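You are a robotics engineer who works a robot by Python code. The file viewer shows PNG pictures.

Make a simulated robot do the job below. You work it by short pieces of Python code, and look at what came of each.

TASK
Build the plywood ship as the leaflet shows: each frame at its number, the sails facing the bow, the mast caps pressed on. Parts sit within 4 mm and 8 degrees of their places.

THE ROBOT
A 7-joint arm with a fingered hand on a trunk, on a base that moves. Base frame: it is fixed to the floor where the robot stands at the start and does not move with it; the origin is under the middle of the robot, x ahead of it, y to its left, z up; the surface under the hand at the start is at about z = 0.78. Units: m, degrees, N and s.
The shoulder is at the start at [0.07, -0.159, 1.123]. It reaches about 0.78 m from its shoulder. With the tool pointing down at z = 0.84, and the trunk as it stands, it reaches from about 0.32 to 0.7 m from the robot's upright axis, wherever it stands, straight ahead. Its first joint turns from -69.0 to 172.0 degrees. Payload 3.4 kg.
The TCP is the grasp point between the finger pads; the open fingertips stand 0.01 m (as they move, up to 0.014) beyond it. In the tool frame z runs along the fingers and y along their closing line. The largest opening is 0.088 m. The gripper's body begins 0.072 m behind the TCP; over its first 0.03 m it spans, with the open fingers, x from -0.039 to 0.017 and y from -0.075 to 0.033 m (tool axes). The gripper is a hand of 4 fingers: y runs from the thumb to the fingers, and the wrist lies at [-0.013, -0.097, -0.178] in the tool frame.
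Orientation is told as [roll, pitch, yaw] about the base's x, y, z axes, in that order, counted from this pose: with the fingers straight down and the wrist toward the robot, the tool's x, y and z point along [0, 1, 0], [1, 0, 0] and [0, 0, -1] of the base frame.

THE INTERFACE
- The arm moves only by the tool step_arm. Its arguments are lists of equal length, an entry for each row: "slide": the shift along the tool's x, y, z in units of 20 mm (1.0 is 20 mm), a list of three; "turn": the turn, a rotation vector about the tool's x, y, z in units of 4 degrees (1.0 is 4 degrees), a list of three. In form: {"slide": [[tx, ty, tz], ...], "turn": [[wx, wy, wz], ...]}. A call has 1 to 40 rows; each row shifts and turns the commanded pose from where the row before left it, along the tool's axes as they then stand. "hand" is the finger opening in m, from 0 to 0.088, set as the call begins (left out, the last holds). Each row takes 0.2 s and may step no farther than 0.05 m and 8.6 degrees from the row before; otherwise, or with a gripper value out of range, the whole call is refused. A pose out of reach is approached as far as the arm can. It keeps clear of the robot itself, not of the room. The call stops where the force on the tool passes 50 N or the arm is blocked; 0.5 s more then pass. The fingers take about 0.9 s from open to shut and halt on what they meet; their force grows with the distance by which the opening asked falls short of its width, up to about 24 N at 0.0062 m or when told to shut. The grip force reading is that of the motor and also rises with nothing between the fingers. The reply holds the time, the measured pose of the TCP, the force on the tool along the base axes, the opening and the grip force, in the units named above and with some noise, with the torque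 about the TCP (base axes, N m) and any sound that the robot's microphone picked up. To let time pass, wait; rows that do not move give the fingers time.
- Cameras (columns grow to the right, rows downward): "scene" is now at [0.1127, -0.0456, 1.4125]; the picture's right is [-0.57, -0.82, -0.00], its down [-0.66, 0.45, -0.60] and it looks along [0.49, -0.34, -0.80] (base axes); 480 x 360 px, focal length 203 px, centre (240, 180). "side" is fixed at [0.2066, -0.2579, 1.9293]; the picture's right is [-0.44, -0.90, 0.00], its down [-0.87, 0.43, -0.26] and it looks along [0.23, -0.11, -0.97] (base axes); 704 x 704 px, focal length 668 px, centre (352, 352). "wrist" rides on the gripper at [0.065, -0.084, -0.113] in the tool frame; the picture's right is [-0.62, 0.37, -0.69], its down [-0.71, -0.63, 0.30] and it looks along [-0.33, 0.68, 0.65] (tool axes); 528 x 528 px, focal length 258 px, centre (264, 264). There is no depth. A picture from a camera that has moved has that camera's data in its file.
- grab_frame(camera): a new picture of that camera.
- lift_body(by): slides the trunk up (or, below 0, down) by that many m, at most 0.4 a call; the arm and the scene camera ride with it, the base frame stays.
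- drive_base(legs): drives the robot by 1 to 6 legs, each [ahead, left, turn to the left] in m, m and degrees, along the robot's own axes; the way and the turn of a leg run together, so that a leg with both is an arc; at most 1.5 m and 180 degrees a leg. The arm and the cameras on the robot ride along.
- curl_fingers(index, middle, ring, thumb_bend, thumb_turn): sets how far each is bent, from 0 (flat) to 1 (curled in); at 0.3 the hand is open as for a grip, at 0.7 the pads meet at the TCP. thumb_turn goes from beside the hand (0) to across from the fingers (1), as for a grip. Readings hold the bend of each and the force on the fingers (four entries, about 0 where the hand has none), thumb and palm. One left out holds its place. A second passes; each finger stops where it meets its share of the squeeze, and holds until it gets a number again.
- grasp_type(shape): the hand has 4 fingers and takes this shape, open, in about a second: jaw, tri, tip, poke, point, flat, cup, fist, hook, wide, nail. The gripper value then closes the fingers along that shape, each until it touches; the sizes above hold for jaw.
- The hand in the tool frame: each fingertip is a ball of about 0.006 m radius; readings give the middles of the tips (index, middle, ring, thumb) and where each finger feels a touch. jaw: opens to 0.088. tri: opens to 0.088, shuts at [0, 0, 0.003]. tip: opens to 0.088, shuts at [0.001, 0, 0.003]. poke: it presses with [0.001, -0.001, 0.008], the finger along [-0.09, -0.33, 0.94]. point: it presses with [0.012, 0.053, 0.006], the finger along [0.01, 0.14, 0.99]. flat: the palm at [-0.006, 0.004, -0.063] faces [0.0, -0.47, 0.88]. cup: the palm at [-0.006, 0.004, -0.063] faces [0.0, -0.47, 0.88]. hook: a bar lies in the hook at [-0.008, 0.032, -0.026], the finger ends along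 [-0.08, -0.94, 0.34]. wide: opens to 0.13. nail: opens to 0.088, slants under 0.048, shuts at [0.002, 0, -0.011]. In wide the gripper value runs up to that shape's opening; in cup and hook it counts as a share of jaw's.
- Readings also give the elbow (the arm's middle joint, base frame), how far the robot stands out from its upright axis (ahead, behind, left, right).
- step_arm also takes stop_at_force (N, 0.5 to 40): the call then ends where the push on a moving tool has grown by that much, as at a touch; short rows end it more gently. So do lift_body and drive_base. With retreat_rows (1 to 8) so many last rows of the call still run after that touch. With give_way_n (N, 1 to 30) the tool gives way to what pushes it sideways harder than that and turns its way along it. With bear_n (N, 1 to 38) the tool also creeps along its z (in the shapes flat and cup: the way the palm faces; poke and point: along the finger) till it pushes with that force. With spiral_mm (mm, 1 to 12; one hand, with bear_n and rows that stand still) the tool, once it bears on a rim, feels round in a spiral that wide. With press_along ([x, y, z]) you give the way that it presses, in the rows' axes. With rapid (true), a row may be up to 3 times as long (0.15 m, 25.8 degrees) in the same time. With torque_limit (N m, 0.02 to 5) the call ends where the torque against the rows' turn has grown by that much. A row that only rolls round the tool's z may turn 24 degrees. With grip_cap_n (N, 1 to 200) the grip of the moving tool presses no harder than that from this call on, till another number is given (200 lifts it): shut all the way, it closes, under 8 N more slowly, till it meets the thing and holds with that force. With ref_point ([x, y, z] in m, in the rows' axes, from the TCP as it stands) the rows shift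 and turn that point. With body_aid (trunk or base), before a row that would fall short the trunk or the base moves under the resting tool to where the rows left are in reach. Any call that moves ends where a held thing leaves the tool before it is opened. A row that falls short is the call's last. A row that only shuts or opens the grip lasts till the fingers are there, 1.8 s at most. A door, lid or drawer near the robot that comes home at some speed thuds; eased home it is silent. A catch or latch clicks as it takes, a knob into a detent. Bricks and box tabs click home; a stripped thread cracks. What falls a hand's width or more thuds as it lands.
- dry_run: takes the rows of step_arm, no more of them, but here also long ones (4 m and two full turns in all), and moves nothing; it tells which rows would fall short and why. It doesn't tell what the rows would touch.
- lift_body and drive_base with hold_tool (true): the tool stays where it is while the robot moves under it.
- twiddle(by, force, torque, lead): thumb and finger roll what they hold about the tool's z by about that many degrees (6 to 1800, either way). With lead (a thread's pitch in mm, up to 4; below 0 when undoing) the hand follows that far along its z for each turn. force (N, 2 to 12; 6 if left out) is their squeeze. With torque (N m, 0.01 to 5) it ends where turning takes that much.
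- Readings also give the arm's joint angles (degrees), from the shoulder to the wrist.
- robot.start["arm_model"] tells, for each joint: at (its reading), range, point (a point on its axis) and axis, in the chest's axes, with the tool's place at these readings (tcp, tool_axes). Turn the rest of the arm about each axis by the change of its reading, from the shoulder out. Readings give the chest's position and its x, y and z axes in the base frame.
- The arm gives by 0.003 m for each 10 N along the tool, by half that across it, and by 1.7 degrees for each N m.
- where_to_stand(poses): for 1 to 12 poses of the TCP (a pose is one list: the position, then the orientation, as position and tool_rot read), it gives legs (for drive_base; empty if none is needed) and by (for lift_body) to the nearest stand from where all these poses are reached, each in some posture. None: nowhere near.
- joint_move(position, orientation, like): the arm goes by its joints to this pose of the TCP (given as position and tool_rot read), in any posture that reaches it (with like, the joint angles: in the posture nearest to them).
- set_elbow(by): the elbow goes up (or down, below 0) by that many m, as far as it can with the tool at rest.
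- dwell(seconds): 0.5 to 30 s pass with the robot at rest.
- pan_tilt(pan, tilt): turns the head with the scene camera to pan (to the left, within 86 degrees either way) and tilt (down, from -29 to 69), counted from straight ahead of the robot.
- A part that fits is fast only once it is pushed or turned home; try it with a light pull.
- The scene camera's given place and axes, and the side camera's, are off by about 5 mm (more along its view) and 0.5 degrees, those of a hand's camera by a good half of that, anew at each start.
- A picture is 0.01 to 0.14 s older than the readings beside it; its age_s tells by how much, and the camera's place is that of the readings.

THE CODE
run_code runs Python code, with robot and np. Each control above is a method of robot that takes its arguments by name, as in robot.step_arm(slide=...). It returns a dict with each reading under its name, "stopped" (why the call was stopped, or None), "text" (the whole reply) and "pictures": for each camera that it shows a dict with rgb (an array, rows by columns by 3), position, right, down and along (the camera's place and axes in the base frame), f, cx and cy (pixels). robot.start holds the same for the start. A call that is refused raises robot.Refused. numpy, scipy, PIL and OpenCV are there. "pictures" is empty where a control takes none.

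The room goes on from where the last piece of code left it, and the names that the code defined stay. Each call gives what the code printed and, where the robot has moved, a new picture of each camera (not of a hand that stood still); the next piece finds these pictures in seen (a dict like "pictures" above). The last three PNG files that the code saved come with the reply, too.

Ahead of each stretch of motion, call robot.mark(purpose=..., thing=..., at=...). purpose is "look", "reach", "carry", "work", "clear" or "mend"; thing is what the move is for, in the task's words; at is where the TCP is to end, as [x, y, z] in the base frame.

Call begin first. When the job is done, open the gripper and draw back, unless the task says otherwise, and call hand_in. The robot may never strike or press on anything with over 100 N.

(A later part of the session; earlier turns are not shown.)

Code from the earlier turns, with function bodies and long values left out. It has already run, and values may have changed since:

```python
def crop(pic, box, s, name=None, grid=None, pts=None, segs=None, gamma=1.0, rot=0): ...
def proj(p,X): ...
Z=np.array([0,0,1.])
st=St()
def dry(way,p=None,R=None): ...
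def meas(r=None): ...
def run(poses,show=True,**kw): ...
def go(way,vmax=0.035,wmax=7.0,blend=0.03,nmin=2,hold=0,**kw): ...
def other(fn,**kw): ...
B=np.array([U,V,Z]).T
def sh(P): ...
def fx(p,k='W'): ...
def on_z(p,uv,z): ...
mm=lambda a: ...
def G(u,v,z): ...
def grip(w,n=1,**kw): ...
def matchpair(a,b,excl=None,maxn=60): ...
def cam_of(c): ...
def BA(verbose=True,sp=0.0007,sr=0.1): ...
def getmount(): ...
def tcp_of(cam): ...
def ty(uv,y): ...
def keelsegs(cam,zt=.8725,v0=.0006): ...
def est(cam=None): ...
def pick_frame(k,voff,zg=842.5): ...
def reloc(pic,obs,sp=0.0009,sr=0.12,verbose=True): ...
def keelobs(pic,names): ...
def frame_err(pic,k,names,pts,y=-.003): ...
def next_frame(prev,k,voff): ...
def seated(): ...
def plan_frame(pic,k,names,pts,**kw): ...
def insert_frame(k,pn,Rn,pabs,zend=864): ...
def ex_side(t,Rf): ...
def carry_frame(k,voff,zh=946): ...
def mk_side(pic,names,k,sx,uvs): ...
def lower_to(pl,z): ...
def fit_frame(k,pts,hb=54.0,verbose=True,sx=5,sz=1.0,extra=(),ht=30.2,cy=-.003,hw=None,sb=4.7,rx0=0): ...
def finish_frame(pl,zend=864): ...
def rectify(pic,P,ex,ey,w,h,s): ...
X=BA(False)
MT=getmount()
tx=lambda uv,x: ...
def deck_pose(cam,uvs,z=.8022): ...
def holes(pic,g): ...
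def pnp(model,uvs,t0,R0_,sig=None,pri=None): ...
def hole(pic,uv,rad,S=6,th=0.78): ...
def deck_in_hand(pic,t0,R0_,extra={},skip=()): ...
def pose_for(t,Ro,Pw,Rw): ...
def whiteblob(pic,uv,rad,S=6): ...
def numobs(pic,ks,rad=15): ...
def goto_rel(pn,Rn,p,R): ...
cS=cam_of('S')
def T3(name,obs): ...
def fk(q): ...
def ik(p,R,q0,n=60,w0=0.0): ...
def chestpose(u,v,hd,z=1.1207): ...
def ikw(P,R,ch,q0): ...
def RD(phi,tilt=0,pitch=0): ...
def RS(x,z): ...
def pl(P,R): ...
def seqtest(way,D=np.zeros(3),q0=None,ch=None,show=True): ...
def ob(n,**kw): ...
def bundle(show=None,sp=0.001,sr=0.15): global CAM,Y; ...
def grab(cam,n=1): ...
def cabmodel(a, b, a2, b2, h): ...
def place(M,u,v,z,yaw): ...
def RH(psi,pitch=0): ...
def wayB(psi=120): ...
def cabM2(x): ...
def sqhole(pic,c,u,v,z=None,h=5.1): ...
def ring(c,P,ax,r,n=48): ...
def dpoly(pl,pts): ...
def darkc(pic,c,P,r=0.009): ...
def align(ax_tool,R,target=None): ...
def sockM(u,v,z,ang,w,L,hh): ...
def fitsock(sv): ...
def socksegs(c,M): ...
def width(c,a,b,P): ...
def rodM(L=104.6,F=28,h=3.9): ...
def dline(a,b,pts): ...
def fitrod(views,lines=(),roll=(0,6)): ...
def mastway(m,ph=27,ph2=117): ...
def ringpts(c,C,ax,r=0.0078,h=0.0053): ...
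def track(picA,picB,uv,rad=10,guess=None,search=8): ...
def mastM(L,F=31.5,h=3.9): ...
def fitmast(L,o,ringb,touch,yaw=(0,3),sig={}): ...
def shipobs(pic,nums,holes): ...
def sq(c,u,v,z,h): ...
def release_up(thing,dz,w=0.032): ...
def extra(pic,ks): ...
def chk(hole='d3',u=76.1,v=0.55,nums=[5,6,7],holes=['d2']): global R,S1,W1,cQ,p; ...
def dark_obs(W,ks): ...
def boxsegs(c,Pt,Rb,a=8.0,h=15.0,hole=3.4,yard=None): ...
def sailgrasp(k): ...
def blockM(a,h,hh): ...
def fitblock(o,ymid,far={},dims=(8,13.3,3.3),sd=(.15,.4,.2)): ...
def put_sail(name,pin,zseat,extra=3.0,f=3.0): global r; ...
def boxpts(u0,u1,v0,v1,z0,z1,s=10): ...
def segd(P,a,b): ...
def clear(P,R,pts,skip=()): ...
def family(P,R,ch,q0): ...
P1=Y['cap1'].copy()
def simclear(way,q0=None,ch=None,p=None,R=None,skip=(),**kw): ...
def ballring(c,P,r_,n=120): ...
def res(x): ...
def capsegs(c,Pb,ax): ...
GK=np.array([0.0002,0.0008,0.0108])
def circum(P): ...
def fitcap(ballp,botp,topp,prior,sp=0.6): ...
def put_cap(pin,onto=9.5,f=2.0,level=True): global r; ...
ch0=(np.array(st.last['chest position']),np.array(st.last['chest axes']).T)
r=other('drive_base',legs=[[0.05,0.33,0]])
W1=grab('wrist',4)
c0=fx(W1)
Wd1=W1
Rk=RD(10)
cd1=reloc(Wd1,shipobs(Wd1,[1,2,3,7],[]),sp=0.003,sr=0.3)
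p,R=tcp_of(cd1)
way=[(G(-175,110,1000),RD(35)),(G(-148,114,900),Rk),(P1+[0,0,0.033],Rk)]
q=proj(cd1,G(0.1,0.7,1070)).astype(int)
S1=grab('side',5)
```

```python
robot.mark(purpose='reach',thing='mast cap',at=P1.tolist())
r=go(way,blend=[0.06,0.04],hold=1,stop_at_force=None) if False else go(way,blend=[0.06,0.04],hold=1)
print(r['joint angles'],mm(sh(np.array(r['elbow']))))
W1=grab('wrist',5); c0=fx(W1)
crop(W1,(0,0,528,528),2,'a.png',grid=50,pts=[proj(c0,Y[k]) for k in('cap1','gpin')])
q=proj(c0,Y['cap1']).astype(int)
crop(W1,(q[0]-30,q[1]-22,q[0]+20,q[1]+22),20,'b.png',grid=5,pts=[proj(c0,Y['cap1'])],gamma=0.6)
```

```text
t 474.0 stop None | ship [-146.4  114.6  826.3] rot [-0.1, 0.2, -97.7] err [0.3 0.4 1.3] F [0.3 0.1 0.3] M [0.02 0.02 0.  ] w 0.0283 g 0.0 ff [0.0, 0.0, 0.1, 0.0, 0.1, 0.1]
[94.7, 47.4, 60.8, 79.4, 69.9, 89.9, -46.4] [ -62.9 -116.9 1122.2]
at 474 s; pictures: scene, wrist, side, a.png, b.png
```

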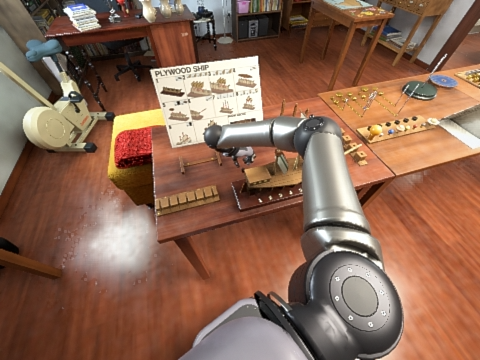

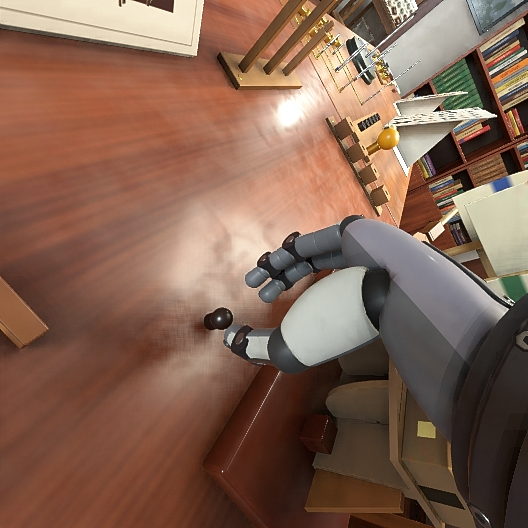

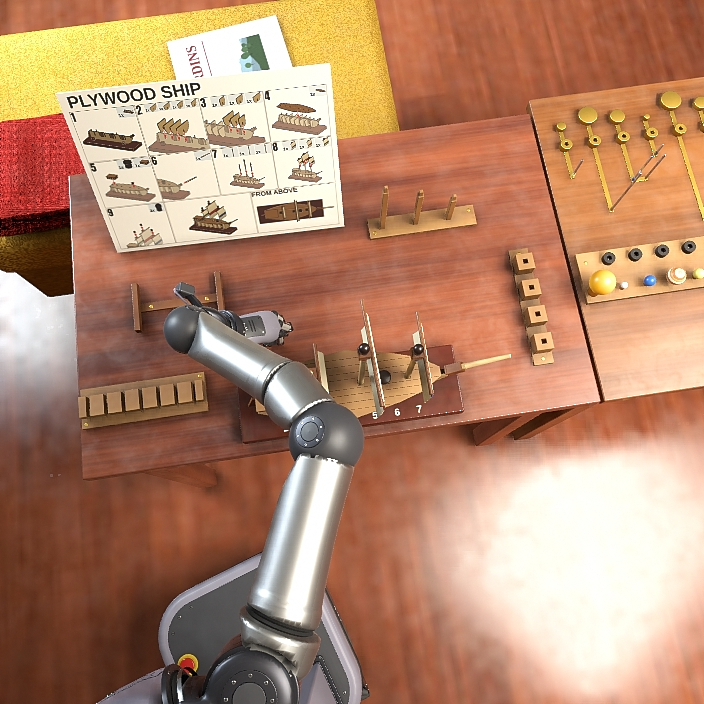

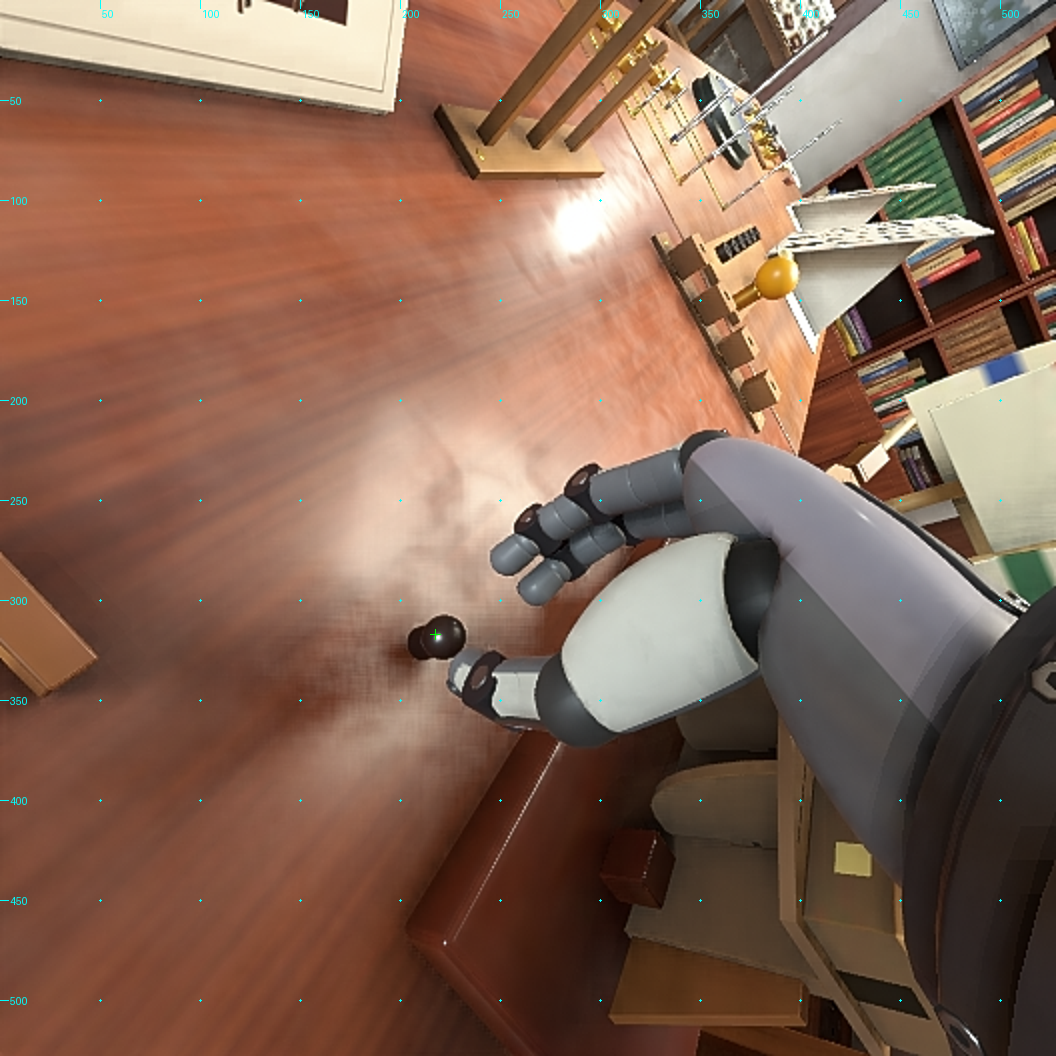

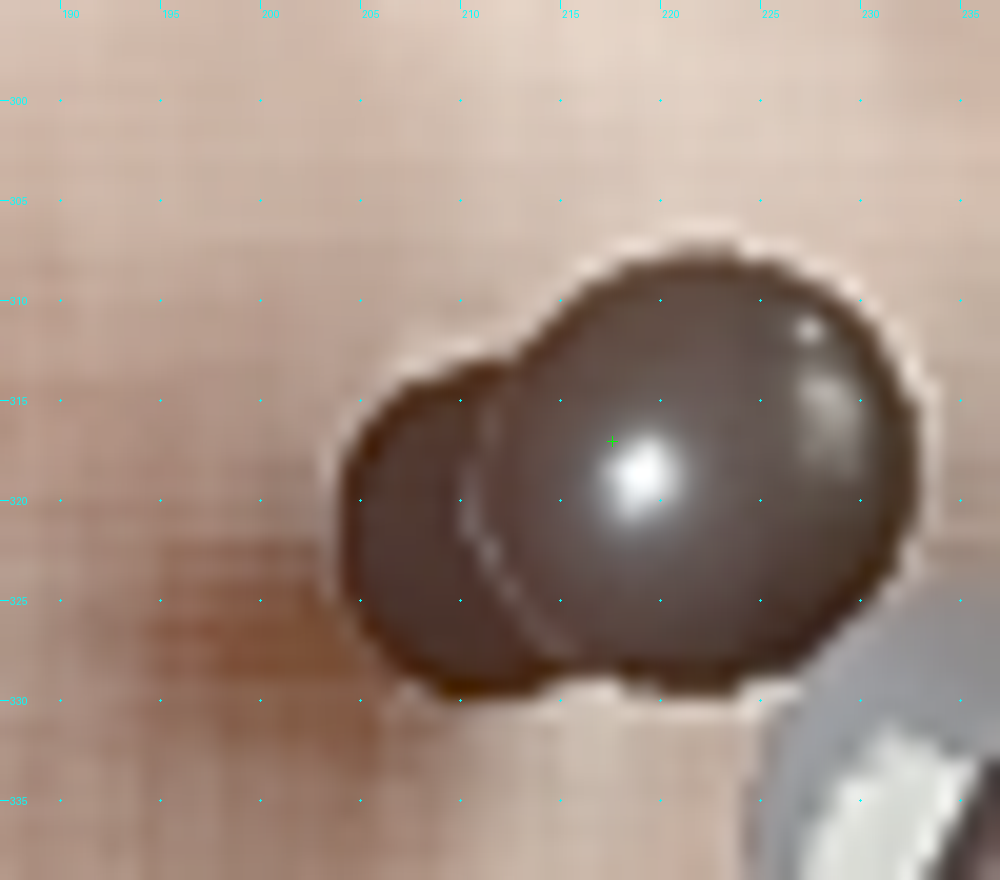

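```python
import inspect
p,R=tcp_of(c0); cb_=on_z(c0,(222.2,318.6),0.7947)*1000
print(sh(p),cb_)
pg=G(cb_[0],cb_[1],781.7)-Rk@GK
pc,Rc=goto_rel(pg,Rk,p,R)
print(sh(pg),sh(pc),sh(st.p))
crop(W1,(190,270,270,350),10,'/tmp/a.png')
```

```text
[-0.1462  0.1137  0.826 ] [-145.3879  111.4234  794.7   ]
[-0.1461  0.1111  0.7925] [-0.1466  0.1115  0.7915] [-0.1467  0.1141  0.825 ]
at 474 s; pictures: a.png
```

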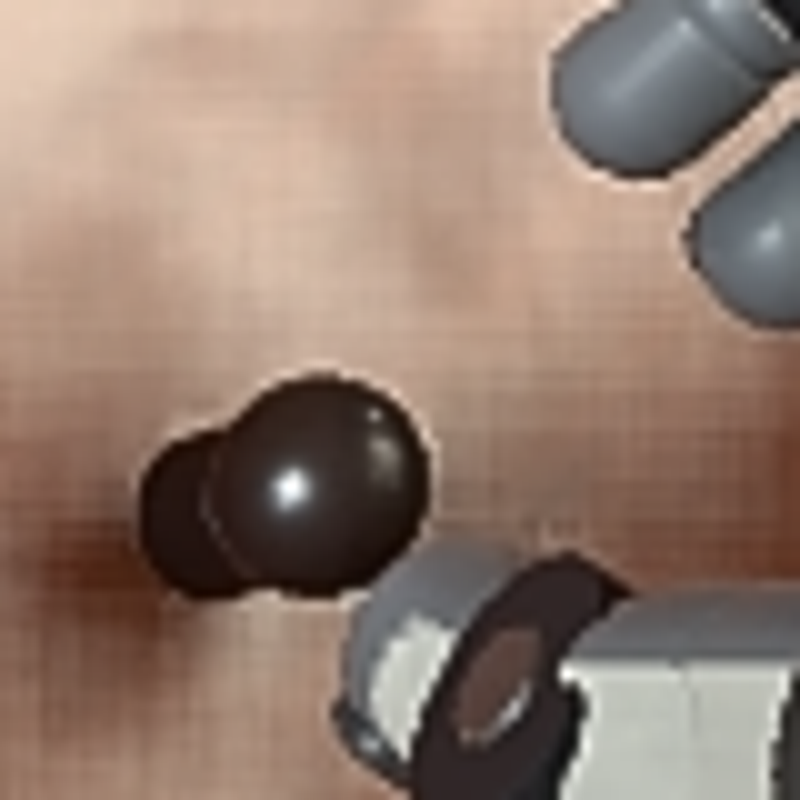

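```python
robot.mark(purpose='reach',thing='mast cap',at=pc.tolist())
r=go([(pc+[0,0,0.02],Rc),(pc,Rc)],blend=0.006,vmax=0.012,stop_at_force=1.8)
print(r['stopped'], sh(np.array(r['position'])), r['force'] if 'force' in r else r['text'])
W1=grab('wrist',3)
crop(W1,(210,265,290,345),12,'/tmp/a.png',segs=capsegs(MT,GK,-Z))
```

```text
t 476.0 stop None | ship [-145.1  111.9  792.1] rot [0.1, 0.0, -98.1] err [1.5 0.5 0.6] F [-1.  -0.   0.2] M [ 0.03 -0.01  0.  ] w 0.0283 g 0.0 ff [0.0, 0.0, 0.0, 0.1, 0.2, 0.1]
None [-0.1451  0.1119  0.7921] t: 476.0
position: [0.5544, -0.2668, 0.7921]
tool_rot: [0.1, 0.0, -98.1]
contact_force: [0.3, 1.0, 0.2]
moment: [-0.02, -0.02, 0.0]
gripper_width: 0.0283
grasp_force: 0.0
shape: tri
bend: [0.59, 0.59, 0.95, 0.56, 1.0]
finger forces: [0.0, 0.0, 0.0, 0.1, 0.2, 0.1]
fingertips: [[0.0075, 0.0182, 0.0029], [-0.0072, 0.019, 0.0031], [-0.0218, -0.0062, -0.0472], [-0.0013, -0.0197, 0.0023]]
joint angles: [90.8, 45.6, 59.6, 76.9, 69.2, 86.3, -44.2]
elbow: [0.3145, -0.2666, 1.1087]
joints allow a turn about the tool's z of: [60.0, -100.0]
trunk travel left (down, up): [-0.742, 0.098]
robot x, y, heading: [0.0314, 0.0727, 0.3]
stands out: [0.621, 0.256, 0.246, 0.416]
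chest position: [0.0318, 0.0707, 1.1195]
chest axes: [[1.0, 0.0028, -0.0008], [-0.0028, 1.0, 0.0015], [0.0008, -0.0015, 1.0]]
head pan, tilt: [-34.5, 53.1]
at 476 s; pictures: scene, wrist, side, a.png
```

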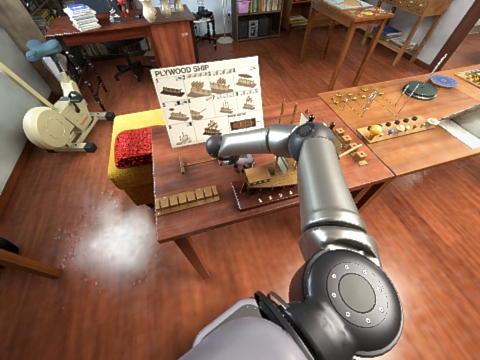

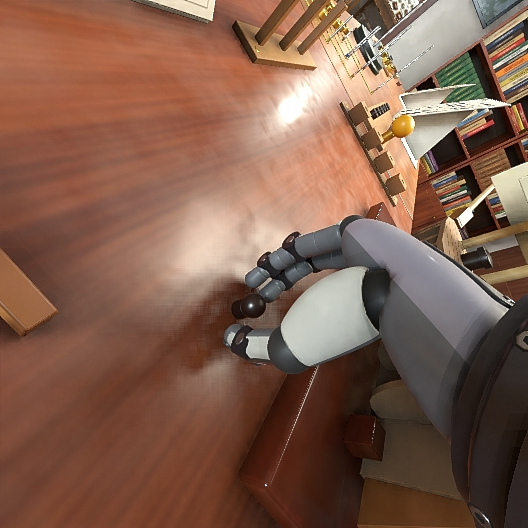

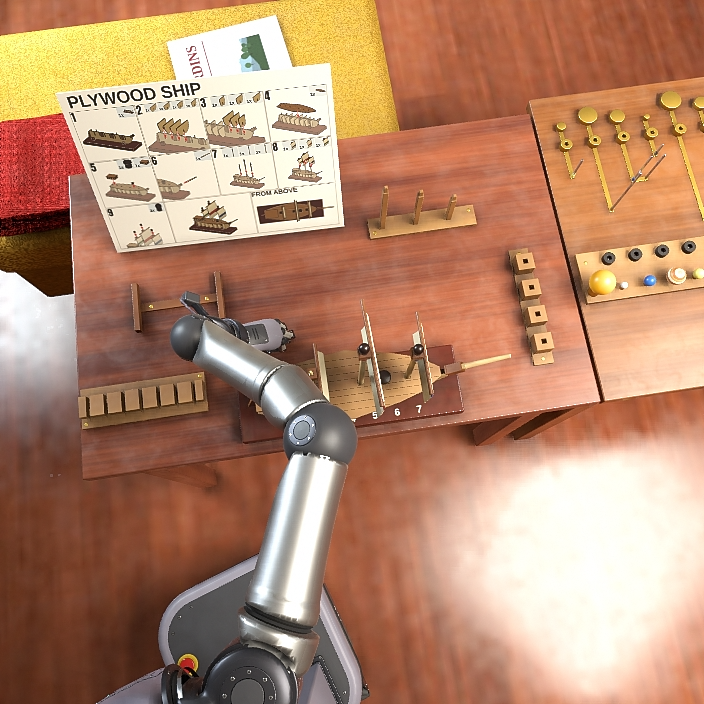

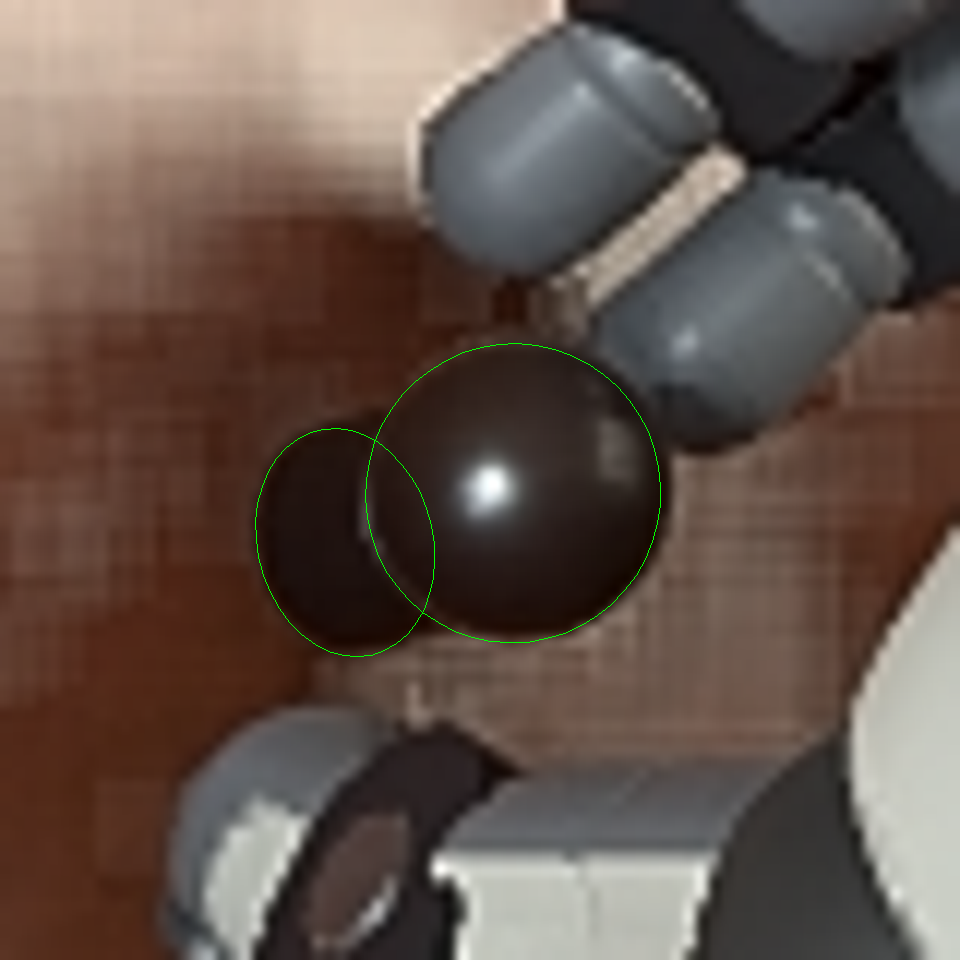

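```python
robot.mark(purpose='reach',thing='mast cap',at=st.p.tolist())
r=grip(0.0,1,grip_cap_n=9)
print(np.array(r['fingertips'])*1000, circum(np.array(r['fingertips'])[[0,1,3]]*1000))
W1=grab('wrist',3)
crop(W1,(210,265,290,345),12,'/tmp/a.png',segs=capsegs(MT,GK,-Z))
```

```text
t 478.0 stop None | ship [-144.9  111.9  792.1] rot [0.1, 0.0, -98.1] err [1.7 0.4 0.6] F [ 0.4 -0.6 -0.2] M [ 0.01  0.03 -0.01] w 0.0044 g 8.5 ff [4.8, 6.1, 0.0, 0.1, 8.2, 0.0]
    {'mean force': [-0.01, -0.09, 0.12], 'touch': [[0.004, 0.0041, 0.0013], [-0.006, 0.004, 0.0018], None, [-0.0003, -0.006, 0.0018]]}
[[  7.8   4.3   3.2]
 [ -7.2   7.1   3.1]
 [-20.7  -5.2 -51.4]
 [  1.5  -9.8   1.5]] (array([-0.821 , -0.3055]), np.float64(9.774083915715295))
at 478 s; pictures: scene, wrist, side, a.png
```

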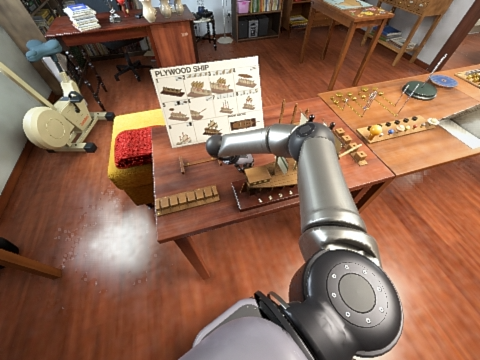

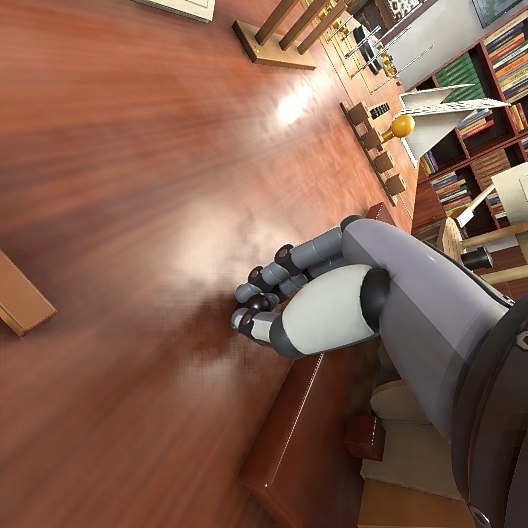

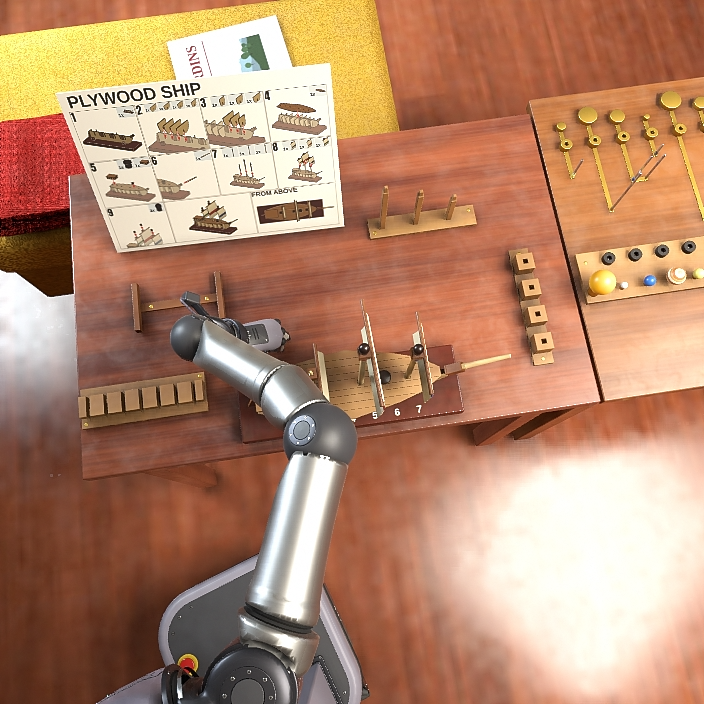

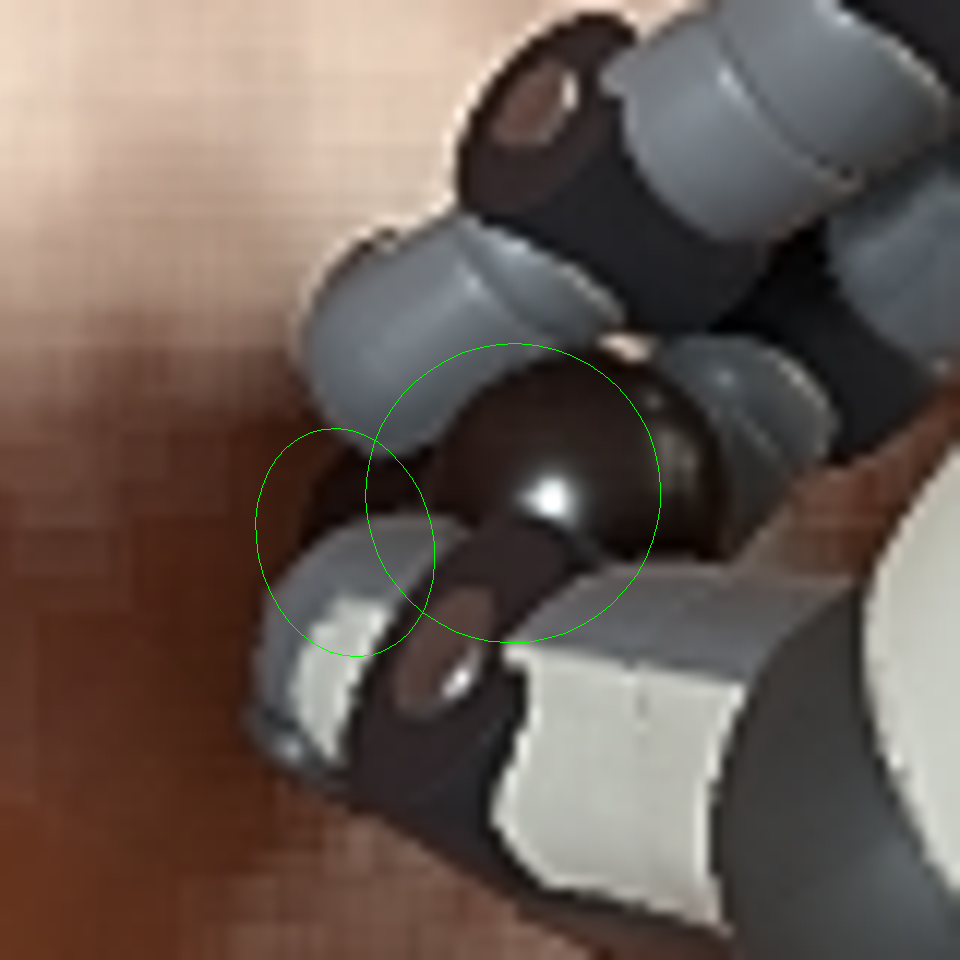

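```python
way=[(G(-146,112,960),Rk),(G(-100,40,1040),RD(55)),(G(-76,0,1036),RD(70)),(G(-75,0,1025),RD(70))]
robot.mark(purpose='carry',thing='mast cap',at=way[-1][0].tolist())
r=go(way,hold=3)
print(np.array(r['fingertips'])*1000, circum(np.array(r['fingertips'])[[0,1,3]]*1000))
W1=grab('wrist',3)
crop(W1,(180,265,290,365),9,'/tmp/a.png',grid=10,gamma=0.7)
```

```text
t 482.5 stop None | ship [ -75.3   -1.  1027.1] rot [0.1, -0.1, -38.0] err [-0.3 -1.   2.1] F [ 0.2 -0.7 -0.3] M [0.01 0.   0.01] w 0.0036 g 8.9 ff [4.8, 6.5, 0.0, 0.0, 7.7, 0.0]
    {'mean force': [0.05, 0.09, 0.11], 'touch': [[0.0044, 0.0027, 0.002], [-0.0045, 0.0041, 0.0032], None, [-0.0013, -0.0061, 0.002]]}
[[  6.8   4.3   3.5]
 [ -7.2   7.1   3.1]
 [-21.   -2.8 -55.2]
 [ -0.4 -10.    2.1]] (array([-1.4425, -0.5125]), np.float64(9.544588400852364))
at 483 s; pictures: scene, wrist, side, a.png
```

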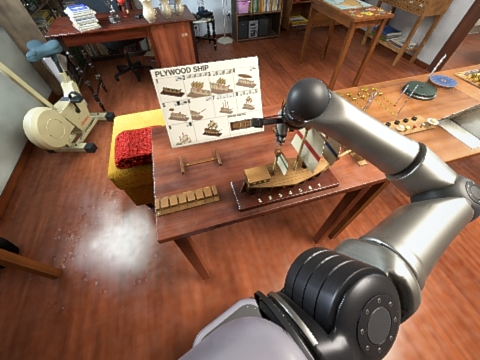

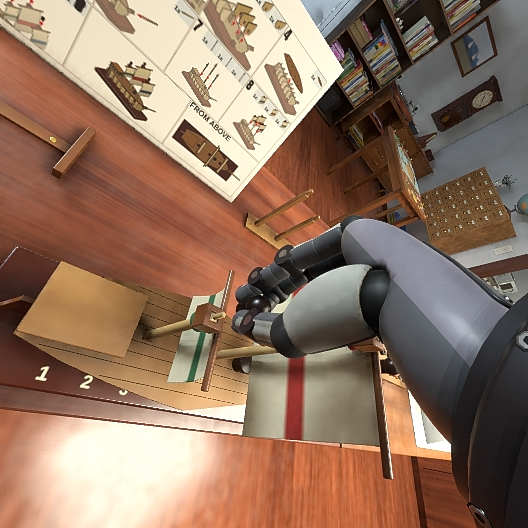

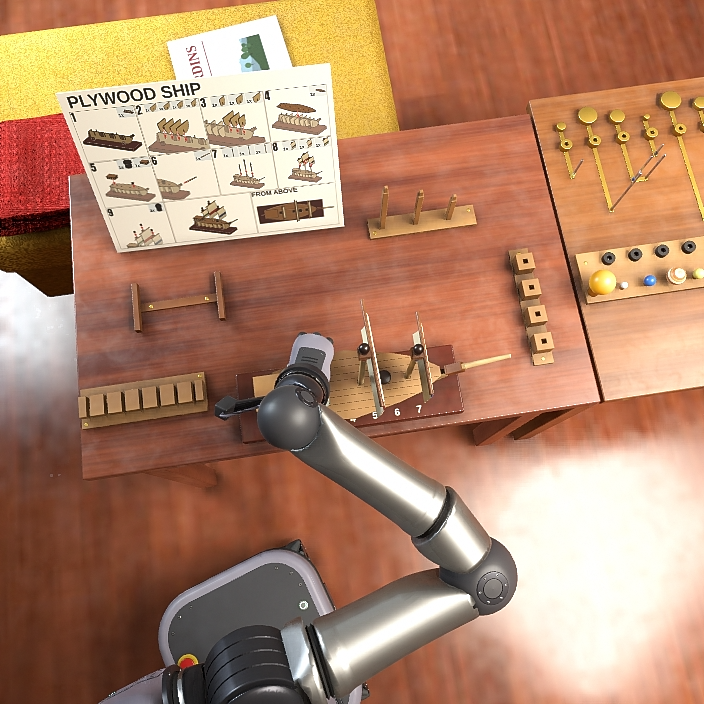

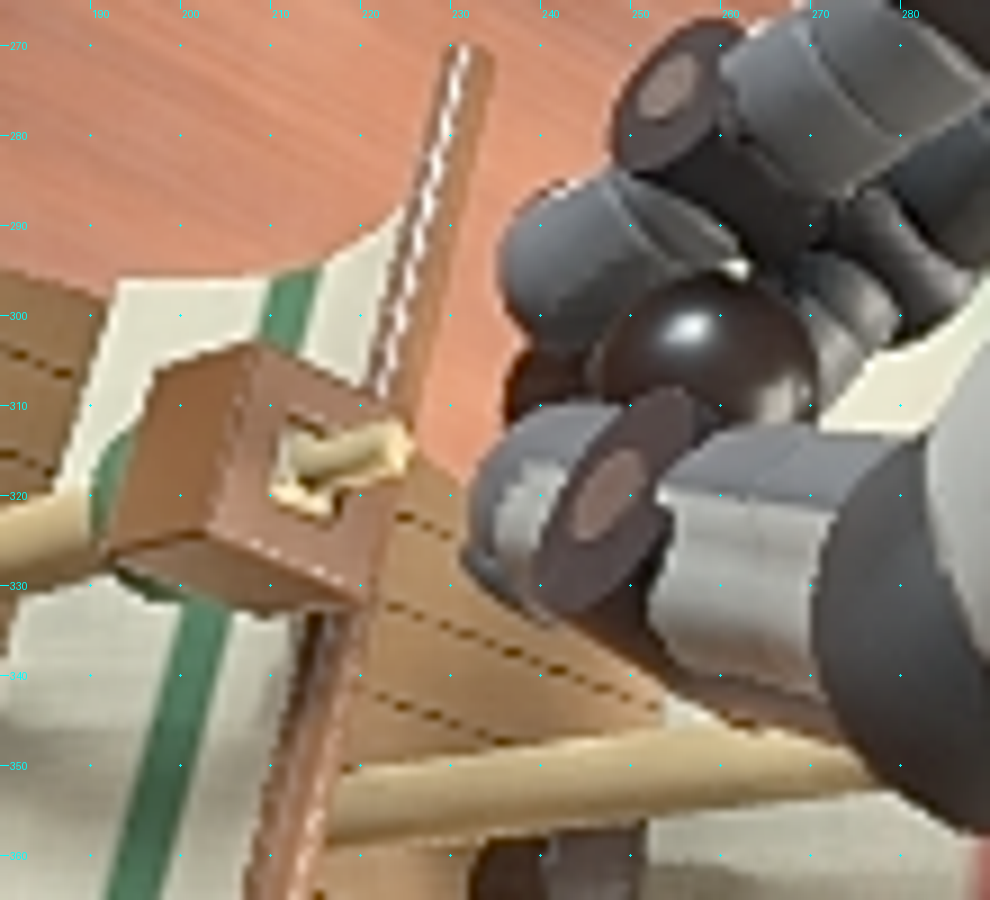

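```python
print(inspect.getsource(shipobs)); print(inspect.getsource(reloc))
c=reloc(W1,shipobs(W1,[1,2],[]))
p,R=tcp_of(c); print(sh(p)*1000)
print(on_z(c,(223.4,314.4),0.9982)*1000, on_z(fx(W1),(223.4,314.4),0.9982)*1000)
crop(W1,(200,275,280,345),12,'/tmp/a.png',grid=5,gamma=0.6)
```

```text
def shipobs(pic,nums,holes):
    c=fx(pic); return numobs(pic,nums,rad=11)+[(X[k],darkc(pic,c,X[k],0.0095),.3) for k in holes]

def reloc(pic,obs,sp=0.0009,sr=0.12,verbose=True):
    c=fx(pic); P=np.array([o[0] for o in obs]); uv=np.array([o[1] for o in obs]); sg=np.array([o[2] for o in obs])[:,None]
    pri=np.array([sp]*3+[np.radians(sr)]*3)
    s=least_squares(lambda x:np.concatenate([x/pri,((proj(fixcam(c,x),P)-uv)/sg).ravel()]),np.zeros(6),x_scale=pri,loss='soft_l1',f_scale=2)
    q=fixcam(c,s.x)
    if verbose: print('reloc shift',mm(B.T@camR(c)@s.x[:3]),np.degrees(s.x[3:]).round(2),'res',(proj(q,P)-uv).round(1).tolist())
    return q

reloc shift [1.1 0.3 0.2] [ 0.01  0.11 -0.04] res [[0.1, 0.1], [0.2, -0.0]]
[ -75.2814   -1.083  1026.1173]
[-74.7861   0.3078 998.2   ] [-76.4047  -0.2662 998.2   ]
at 483 s; pictures: a.png
```

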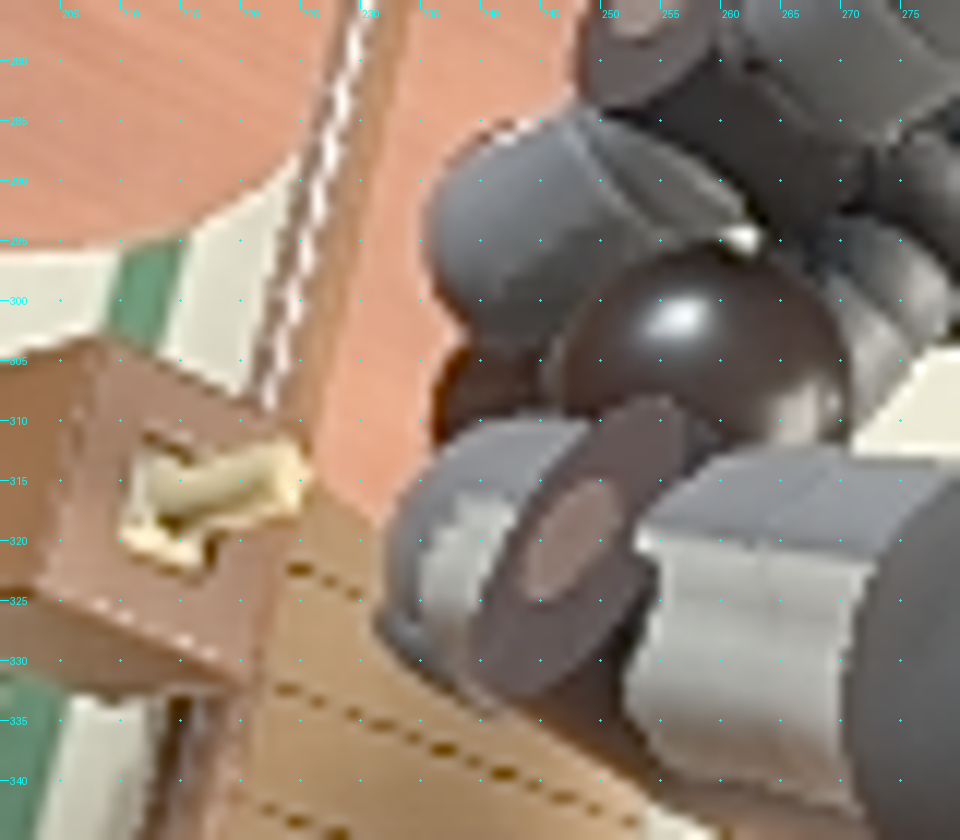

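```python
cv=lambda L:[(200+x/12,275+y/12) for x,y in L]
tk,ak=fitcap(cv([(590,297),(640,260),(700,245),(770,255),(820,295),(848,360),(852,420)]),cv([(433,420),(438,385),(455,355),(465,347)]),cv([(545,365),(541,400)]),np.array([-1.3,-0.3]))
pin=on_z(c,(223.4,314.7),0.9982)*1000; print(pin, sh(p+R@tk)*1000)
crop(W1,(200,275,280,345),12,'/tmp/a.png',gamma=0.6,segs=capsegs(MT,tk,ak)+[ring(c,G(*pin),Z,0.002,30)])
```

```text
foot [-1.01 -0.7   6.54] tilt [-1.4  1.2] sd [0.31 0.51 0.64 0.97 2.38] max 1.2
[-74.734    0.1139 998.2   ] [ -74.5646   -2.0717 1019.5786]
at 483 s; pictures: a.png
```

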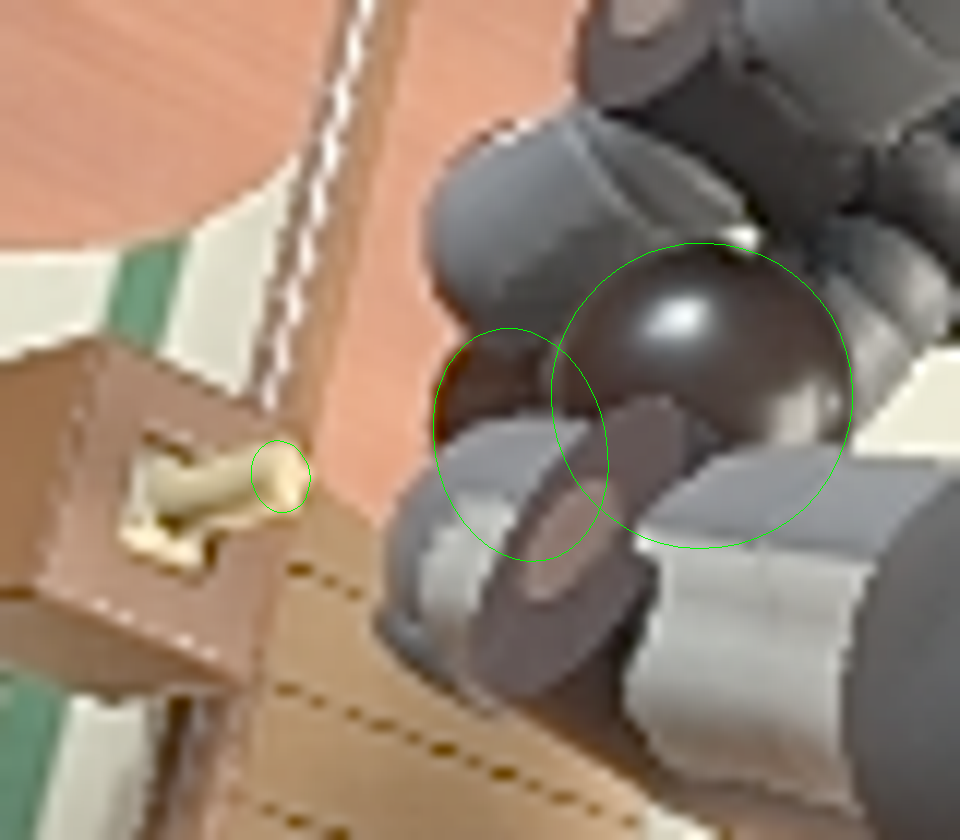

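```python
put_cap(G(-74.9,0.2,998.2),onto=10,f=2.5)
print([l for l in r['text'].split('\n') if 'heard' in l or 'sound' in l], r['stopped'])
print(np.array(r['fingertips'])*1000, circum(np.array(r['fingertips'])[[0,1,3]]*1000))
W2=grab('wrist',3)
crop(W2,(200,275,280,345),12,'/tmp/a.png',gamma=0.6,segs=capsegs(MT,tk,ak))
```

```text
shift [-0.5  2.2 -0. ] gap 21.4
t 484.5 stop stopped in row 7: the force on the tool changed by as much as was asked; the commanded pose now lies on the row's line, as far along as the tool got | ship [ -74.9    2.1 1004. ] rot [-0.7, -0.9, -37.9] err [0. 0. 0.] F [ 0.5 -0.3  0.9] M [ 0.02 -0.02  0.01] w 0.0036 g 9.1 ff [4.7, 6.6, 0.1, 0.0, 7.7, 0.0]
    {'touch': [[0.0039, 0.0027, 0.0021], [-0.0048, 0.0033, 0.0029], None, [-0.001, -0.0057, 0.0025]], 'stopped in row 7': "the force on the tool changed by as much as was asked; the commanded pose now lies on the row's line, as far along as the tool got"}
[] stopped in row 7: the force on the tool changed by as much as was asked; the commanded pose now lies on the row's line, as far along as the tool got
[[  6.8   4.3   3.5]
 [ -7.2   7.1   3.1]
 [-21.   -2.8 -55.2]
 [ -0.4 -10.    2.1]] (array([-1.4425, -0.5125]), np.float64(9.544588400852364))
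at 485 s; pictures: scene, wrist, side, a.png
```

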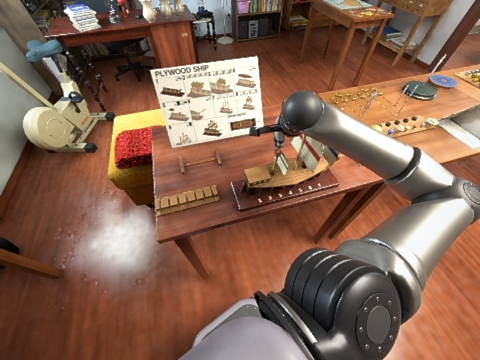

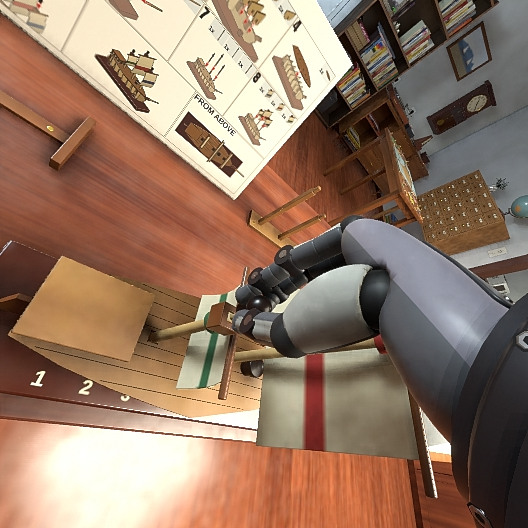

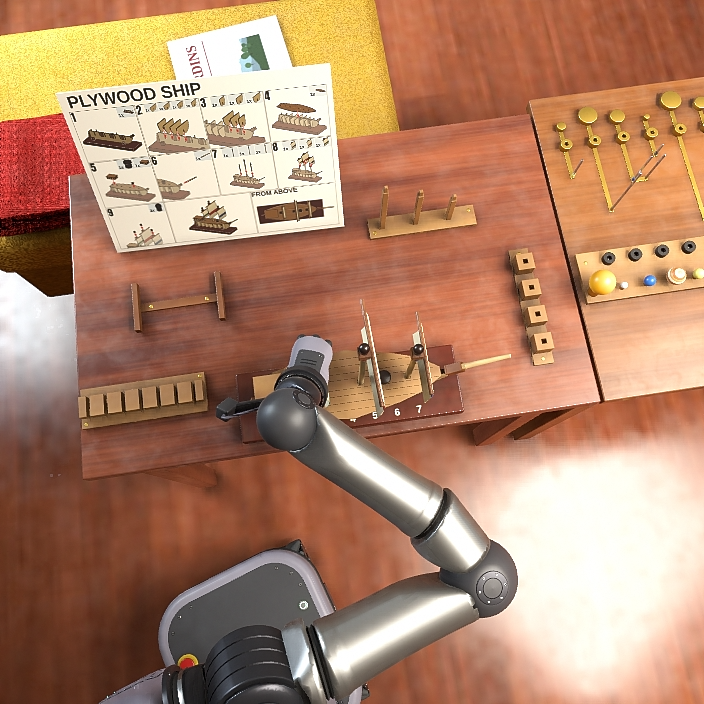

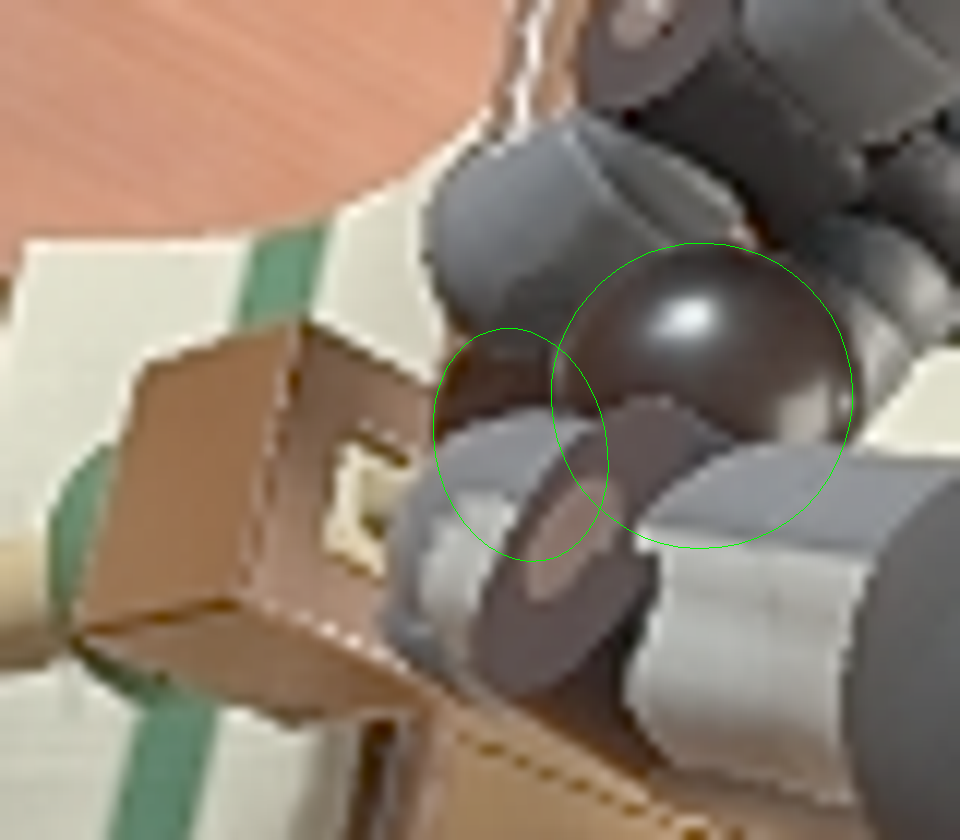

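```python
c2=reloc(W2,shipobs(W2,[1,2],[]))
p2,R2=tcp_of(c2); print(sh(p2)*1000,'foot',sh(p2+R2@tk)*1000, 'axis',B.T@R2@ak)
# block corners in both pictures
for nm,cc,pts in (('W1',c,cv([(100,338),(38,590),(243,692)])),('W2',c2,cv([(303,320),(247,602)]))):
    print(nm,[ (on_z(cc,q,0.986)*1000).round(1) for q in pts])
print('pin base',on_z(c,cv([(168,497)])[0],0.986)*1000,on_z(c2,cv([(385,503)])[0],0.986)*1000)
crop(W2,(200,275,280,345),12,'/tmp/a.png',gamma=0.6,segs=capsegs(MT,tk,ak)+[ring(c2,G(-74.8,0.2,998.2),Z,0.002,30),ring(c2,G(-74.8,0.2,986),Z,0.002,30),ring(MT,tk,ak,0.002,30)])
crop(W1,(200,275,280,345),12,'/tmp/b.png',gamma=0.6,segs=capsegs(MT,tk,ak)+[ring(c,G(-74.8,0.2,998.2),Z,0.002,30),ring(c,G(-74.8,0.2,986),Z,0.002,30)])
```

```text
reloc shift [-0.1  0.6  0.1] [0.06 0.02 0.02] res [[-0.1, 0.1], [0.2, -0.3]]
[ -75.1454    2.6431 1003.8897] foot [-74.3234   1.7086 997.3555] axis [0.0132 0.001  0.9999]
W1 [array([-81.3,   8.6, 986. ]), array([-81. ,  -6.6, 986. ]), array([-66.3,  -7.9, 986. ])]
W2 [array([-81.5,   8.3, 986. ]), array([-81.1,  -7.2, 986. ])]
pin base [-74.2806   1.2909 986.    ] [-73.9366   0.7417 986.    ]
at 485 s; pictures: a.png, b.png
```

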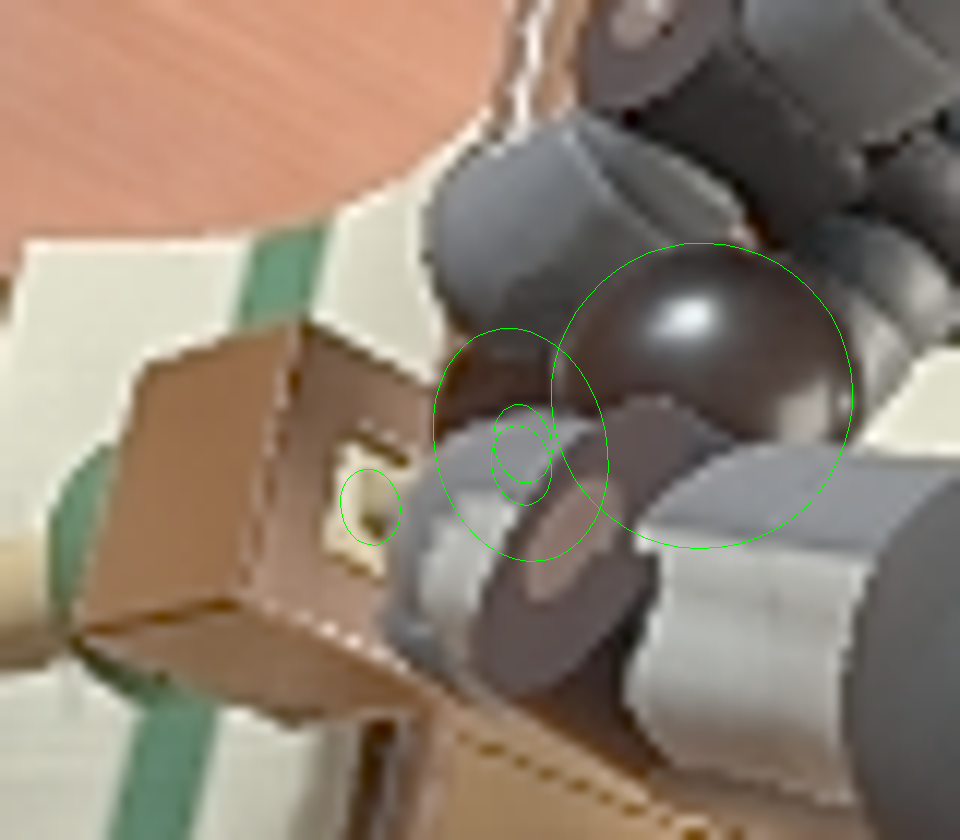

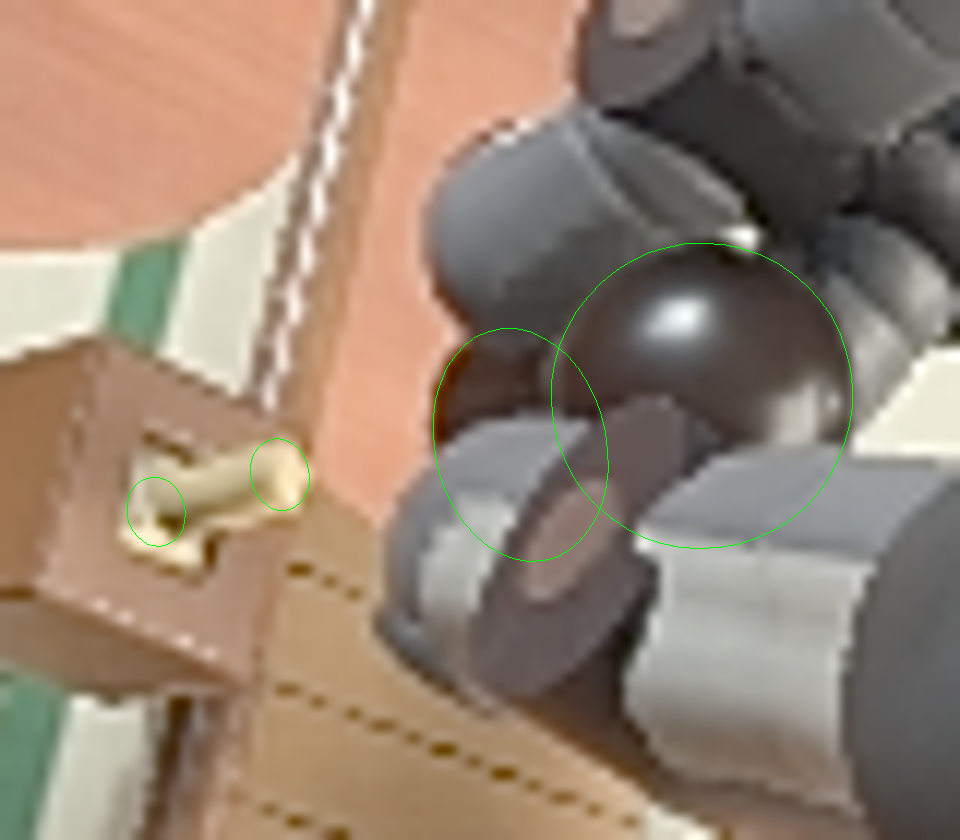

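```python
tg=st.p+B@np.array([-0.2,-1.7,2.0])/1000
robot.mark(purpose='mend',thing='mast cap',at=tg.tolist())
r=run([(st.p+[0,0,0.002],st.R),(tg,st.R),(tg,st.R),(tg,st.R)])
W3=grab('wrist',3)
c3=reloc(W3,shipobs(W3,[1,2],[]))
p3,R3=tcp_of(c3); print(sh(p3)*1000,'foot',sh(p3+R3@tk)*1000, 'axis',B.T@R3@ak)
crop(W3,(200,275,280,345),12,'/tmp/a.png',gamma=0.6,segs=capsegs(MT,tk,ak)+[ring(c3,G(-74.8,0.2,998.2),Z,0.002,30),ring(c3,G(-74.8,0.2,986),Z,0.002,30),ring(MT,tk,ak,0.002,30)])
```

```text
t 485.5 stop None | ship [ -76.3    0.8 1006.6] rot [-0.7, -0.9, -37.9] err [-1.2  0.4  0.6] F [-0.3 -0.5  0.3] M [ 0.02  0.03 -0.02] w 0.0032 g 9.1 ff [4.2, 6.1, 0.0, 0.0, 7.0, 0.0]
    {'mean force': [0.31, -0.07, 0.15], 'touch': [[0.0043, 0.0038, 0.0018], [-0.0049, 0.0047, 0.0041], None, [-0.0019, -0.0058, 0.0017]]}
reloc shift [0.3 0.6 0.1] [0.05 0.05 0.  ] res [[-0.1, 0.1], [0.2, -0.2]]
[ -75.8081    1.1368 1006.7908] foot [ -74.9868    0.2106 1000.2553] axis [ 0.0135 -0.0001  0.9999]
at 486 s; pictures: scene, wrist, side, a.png
```

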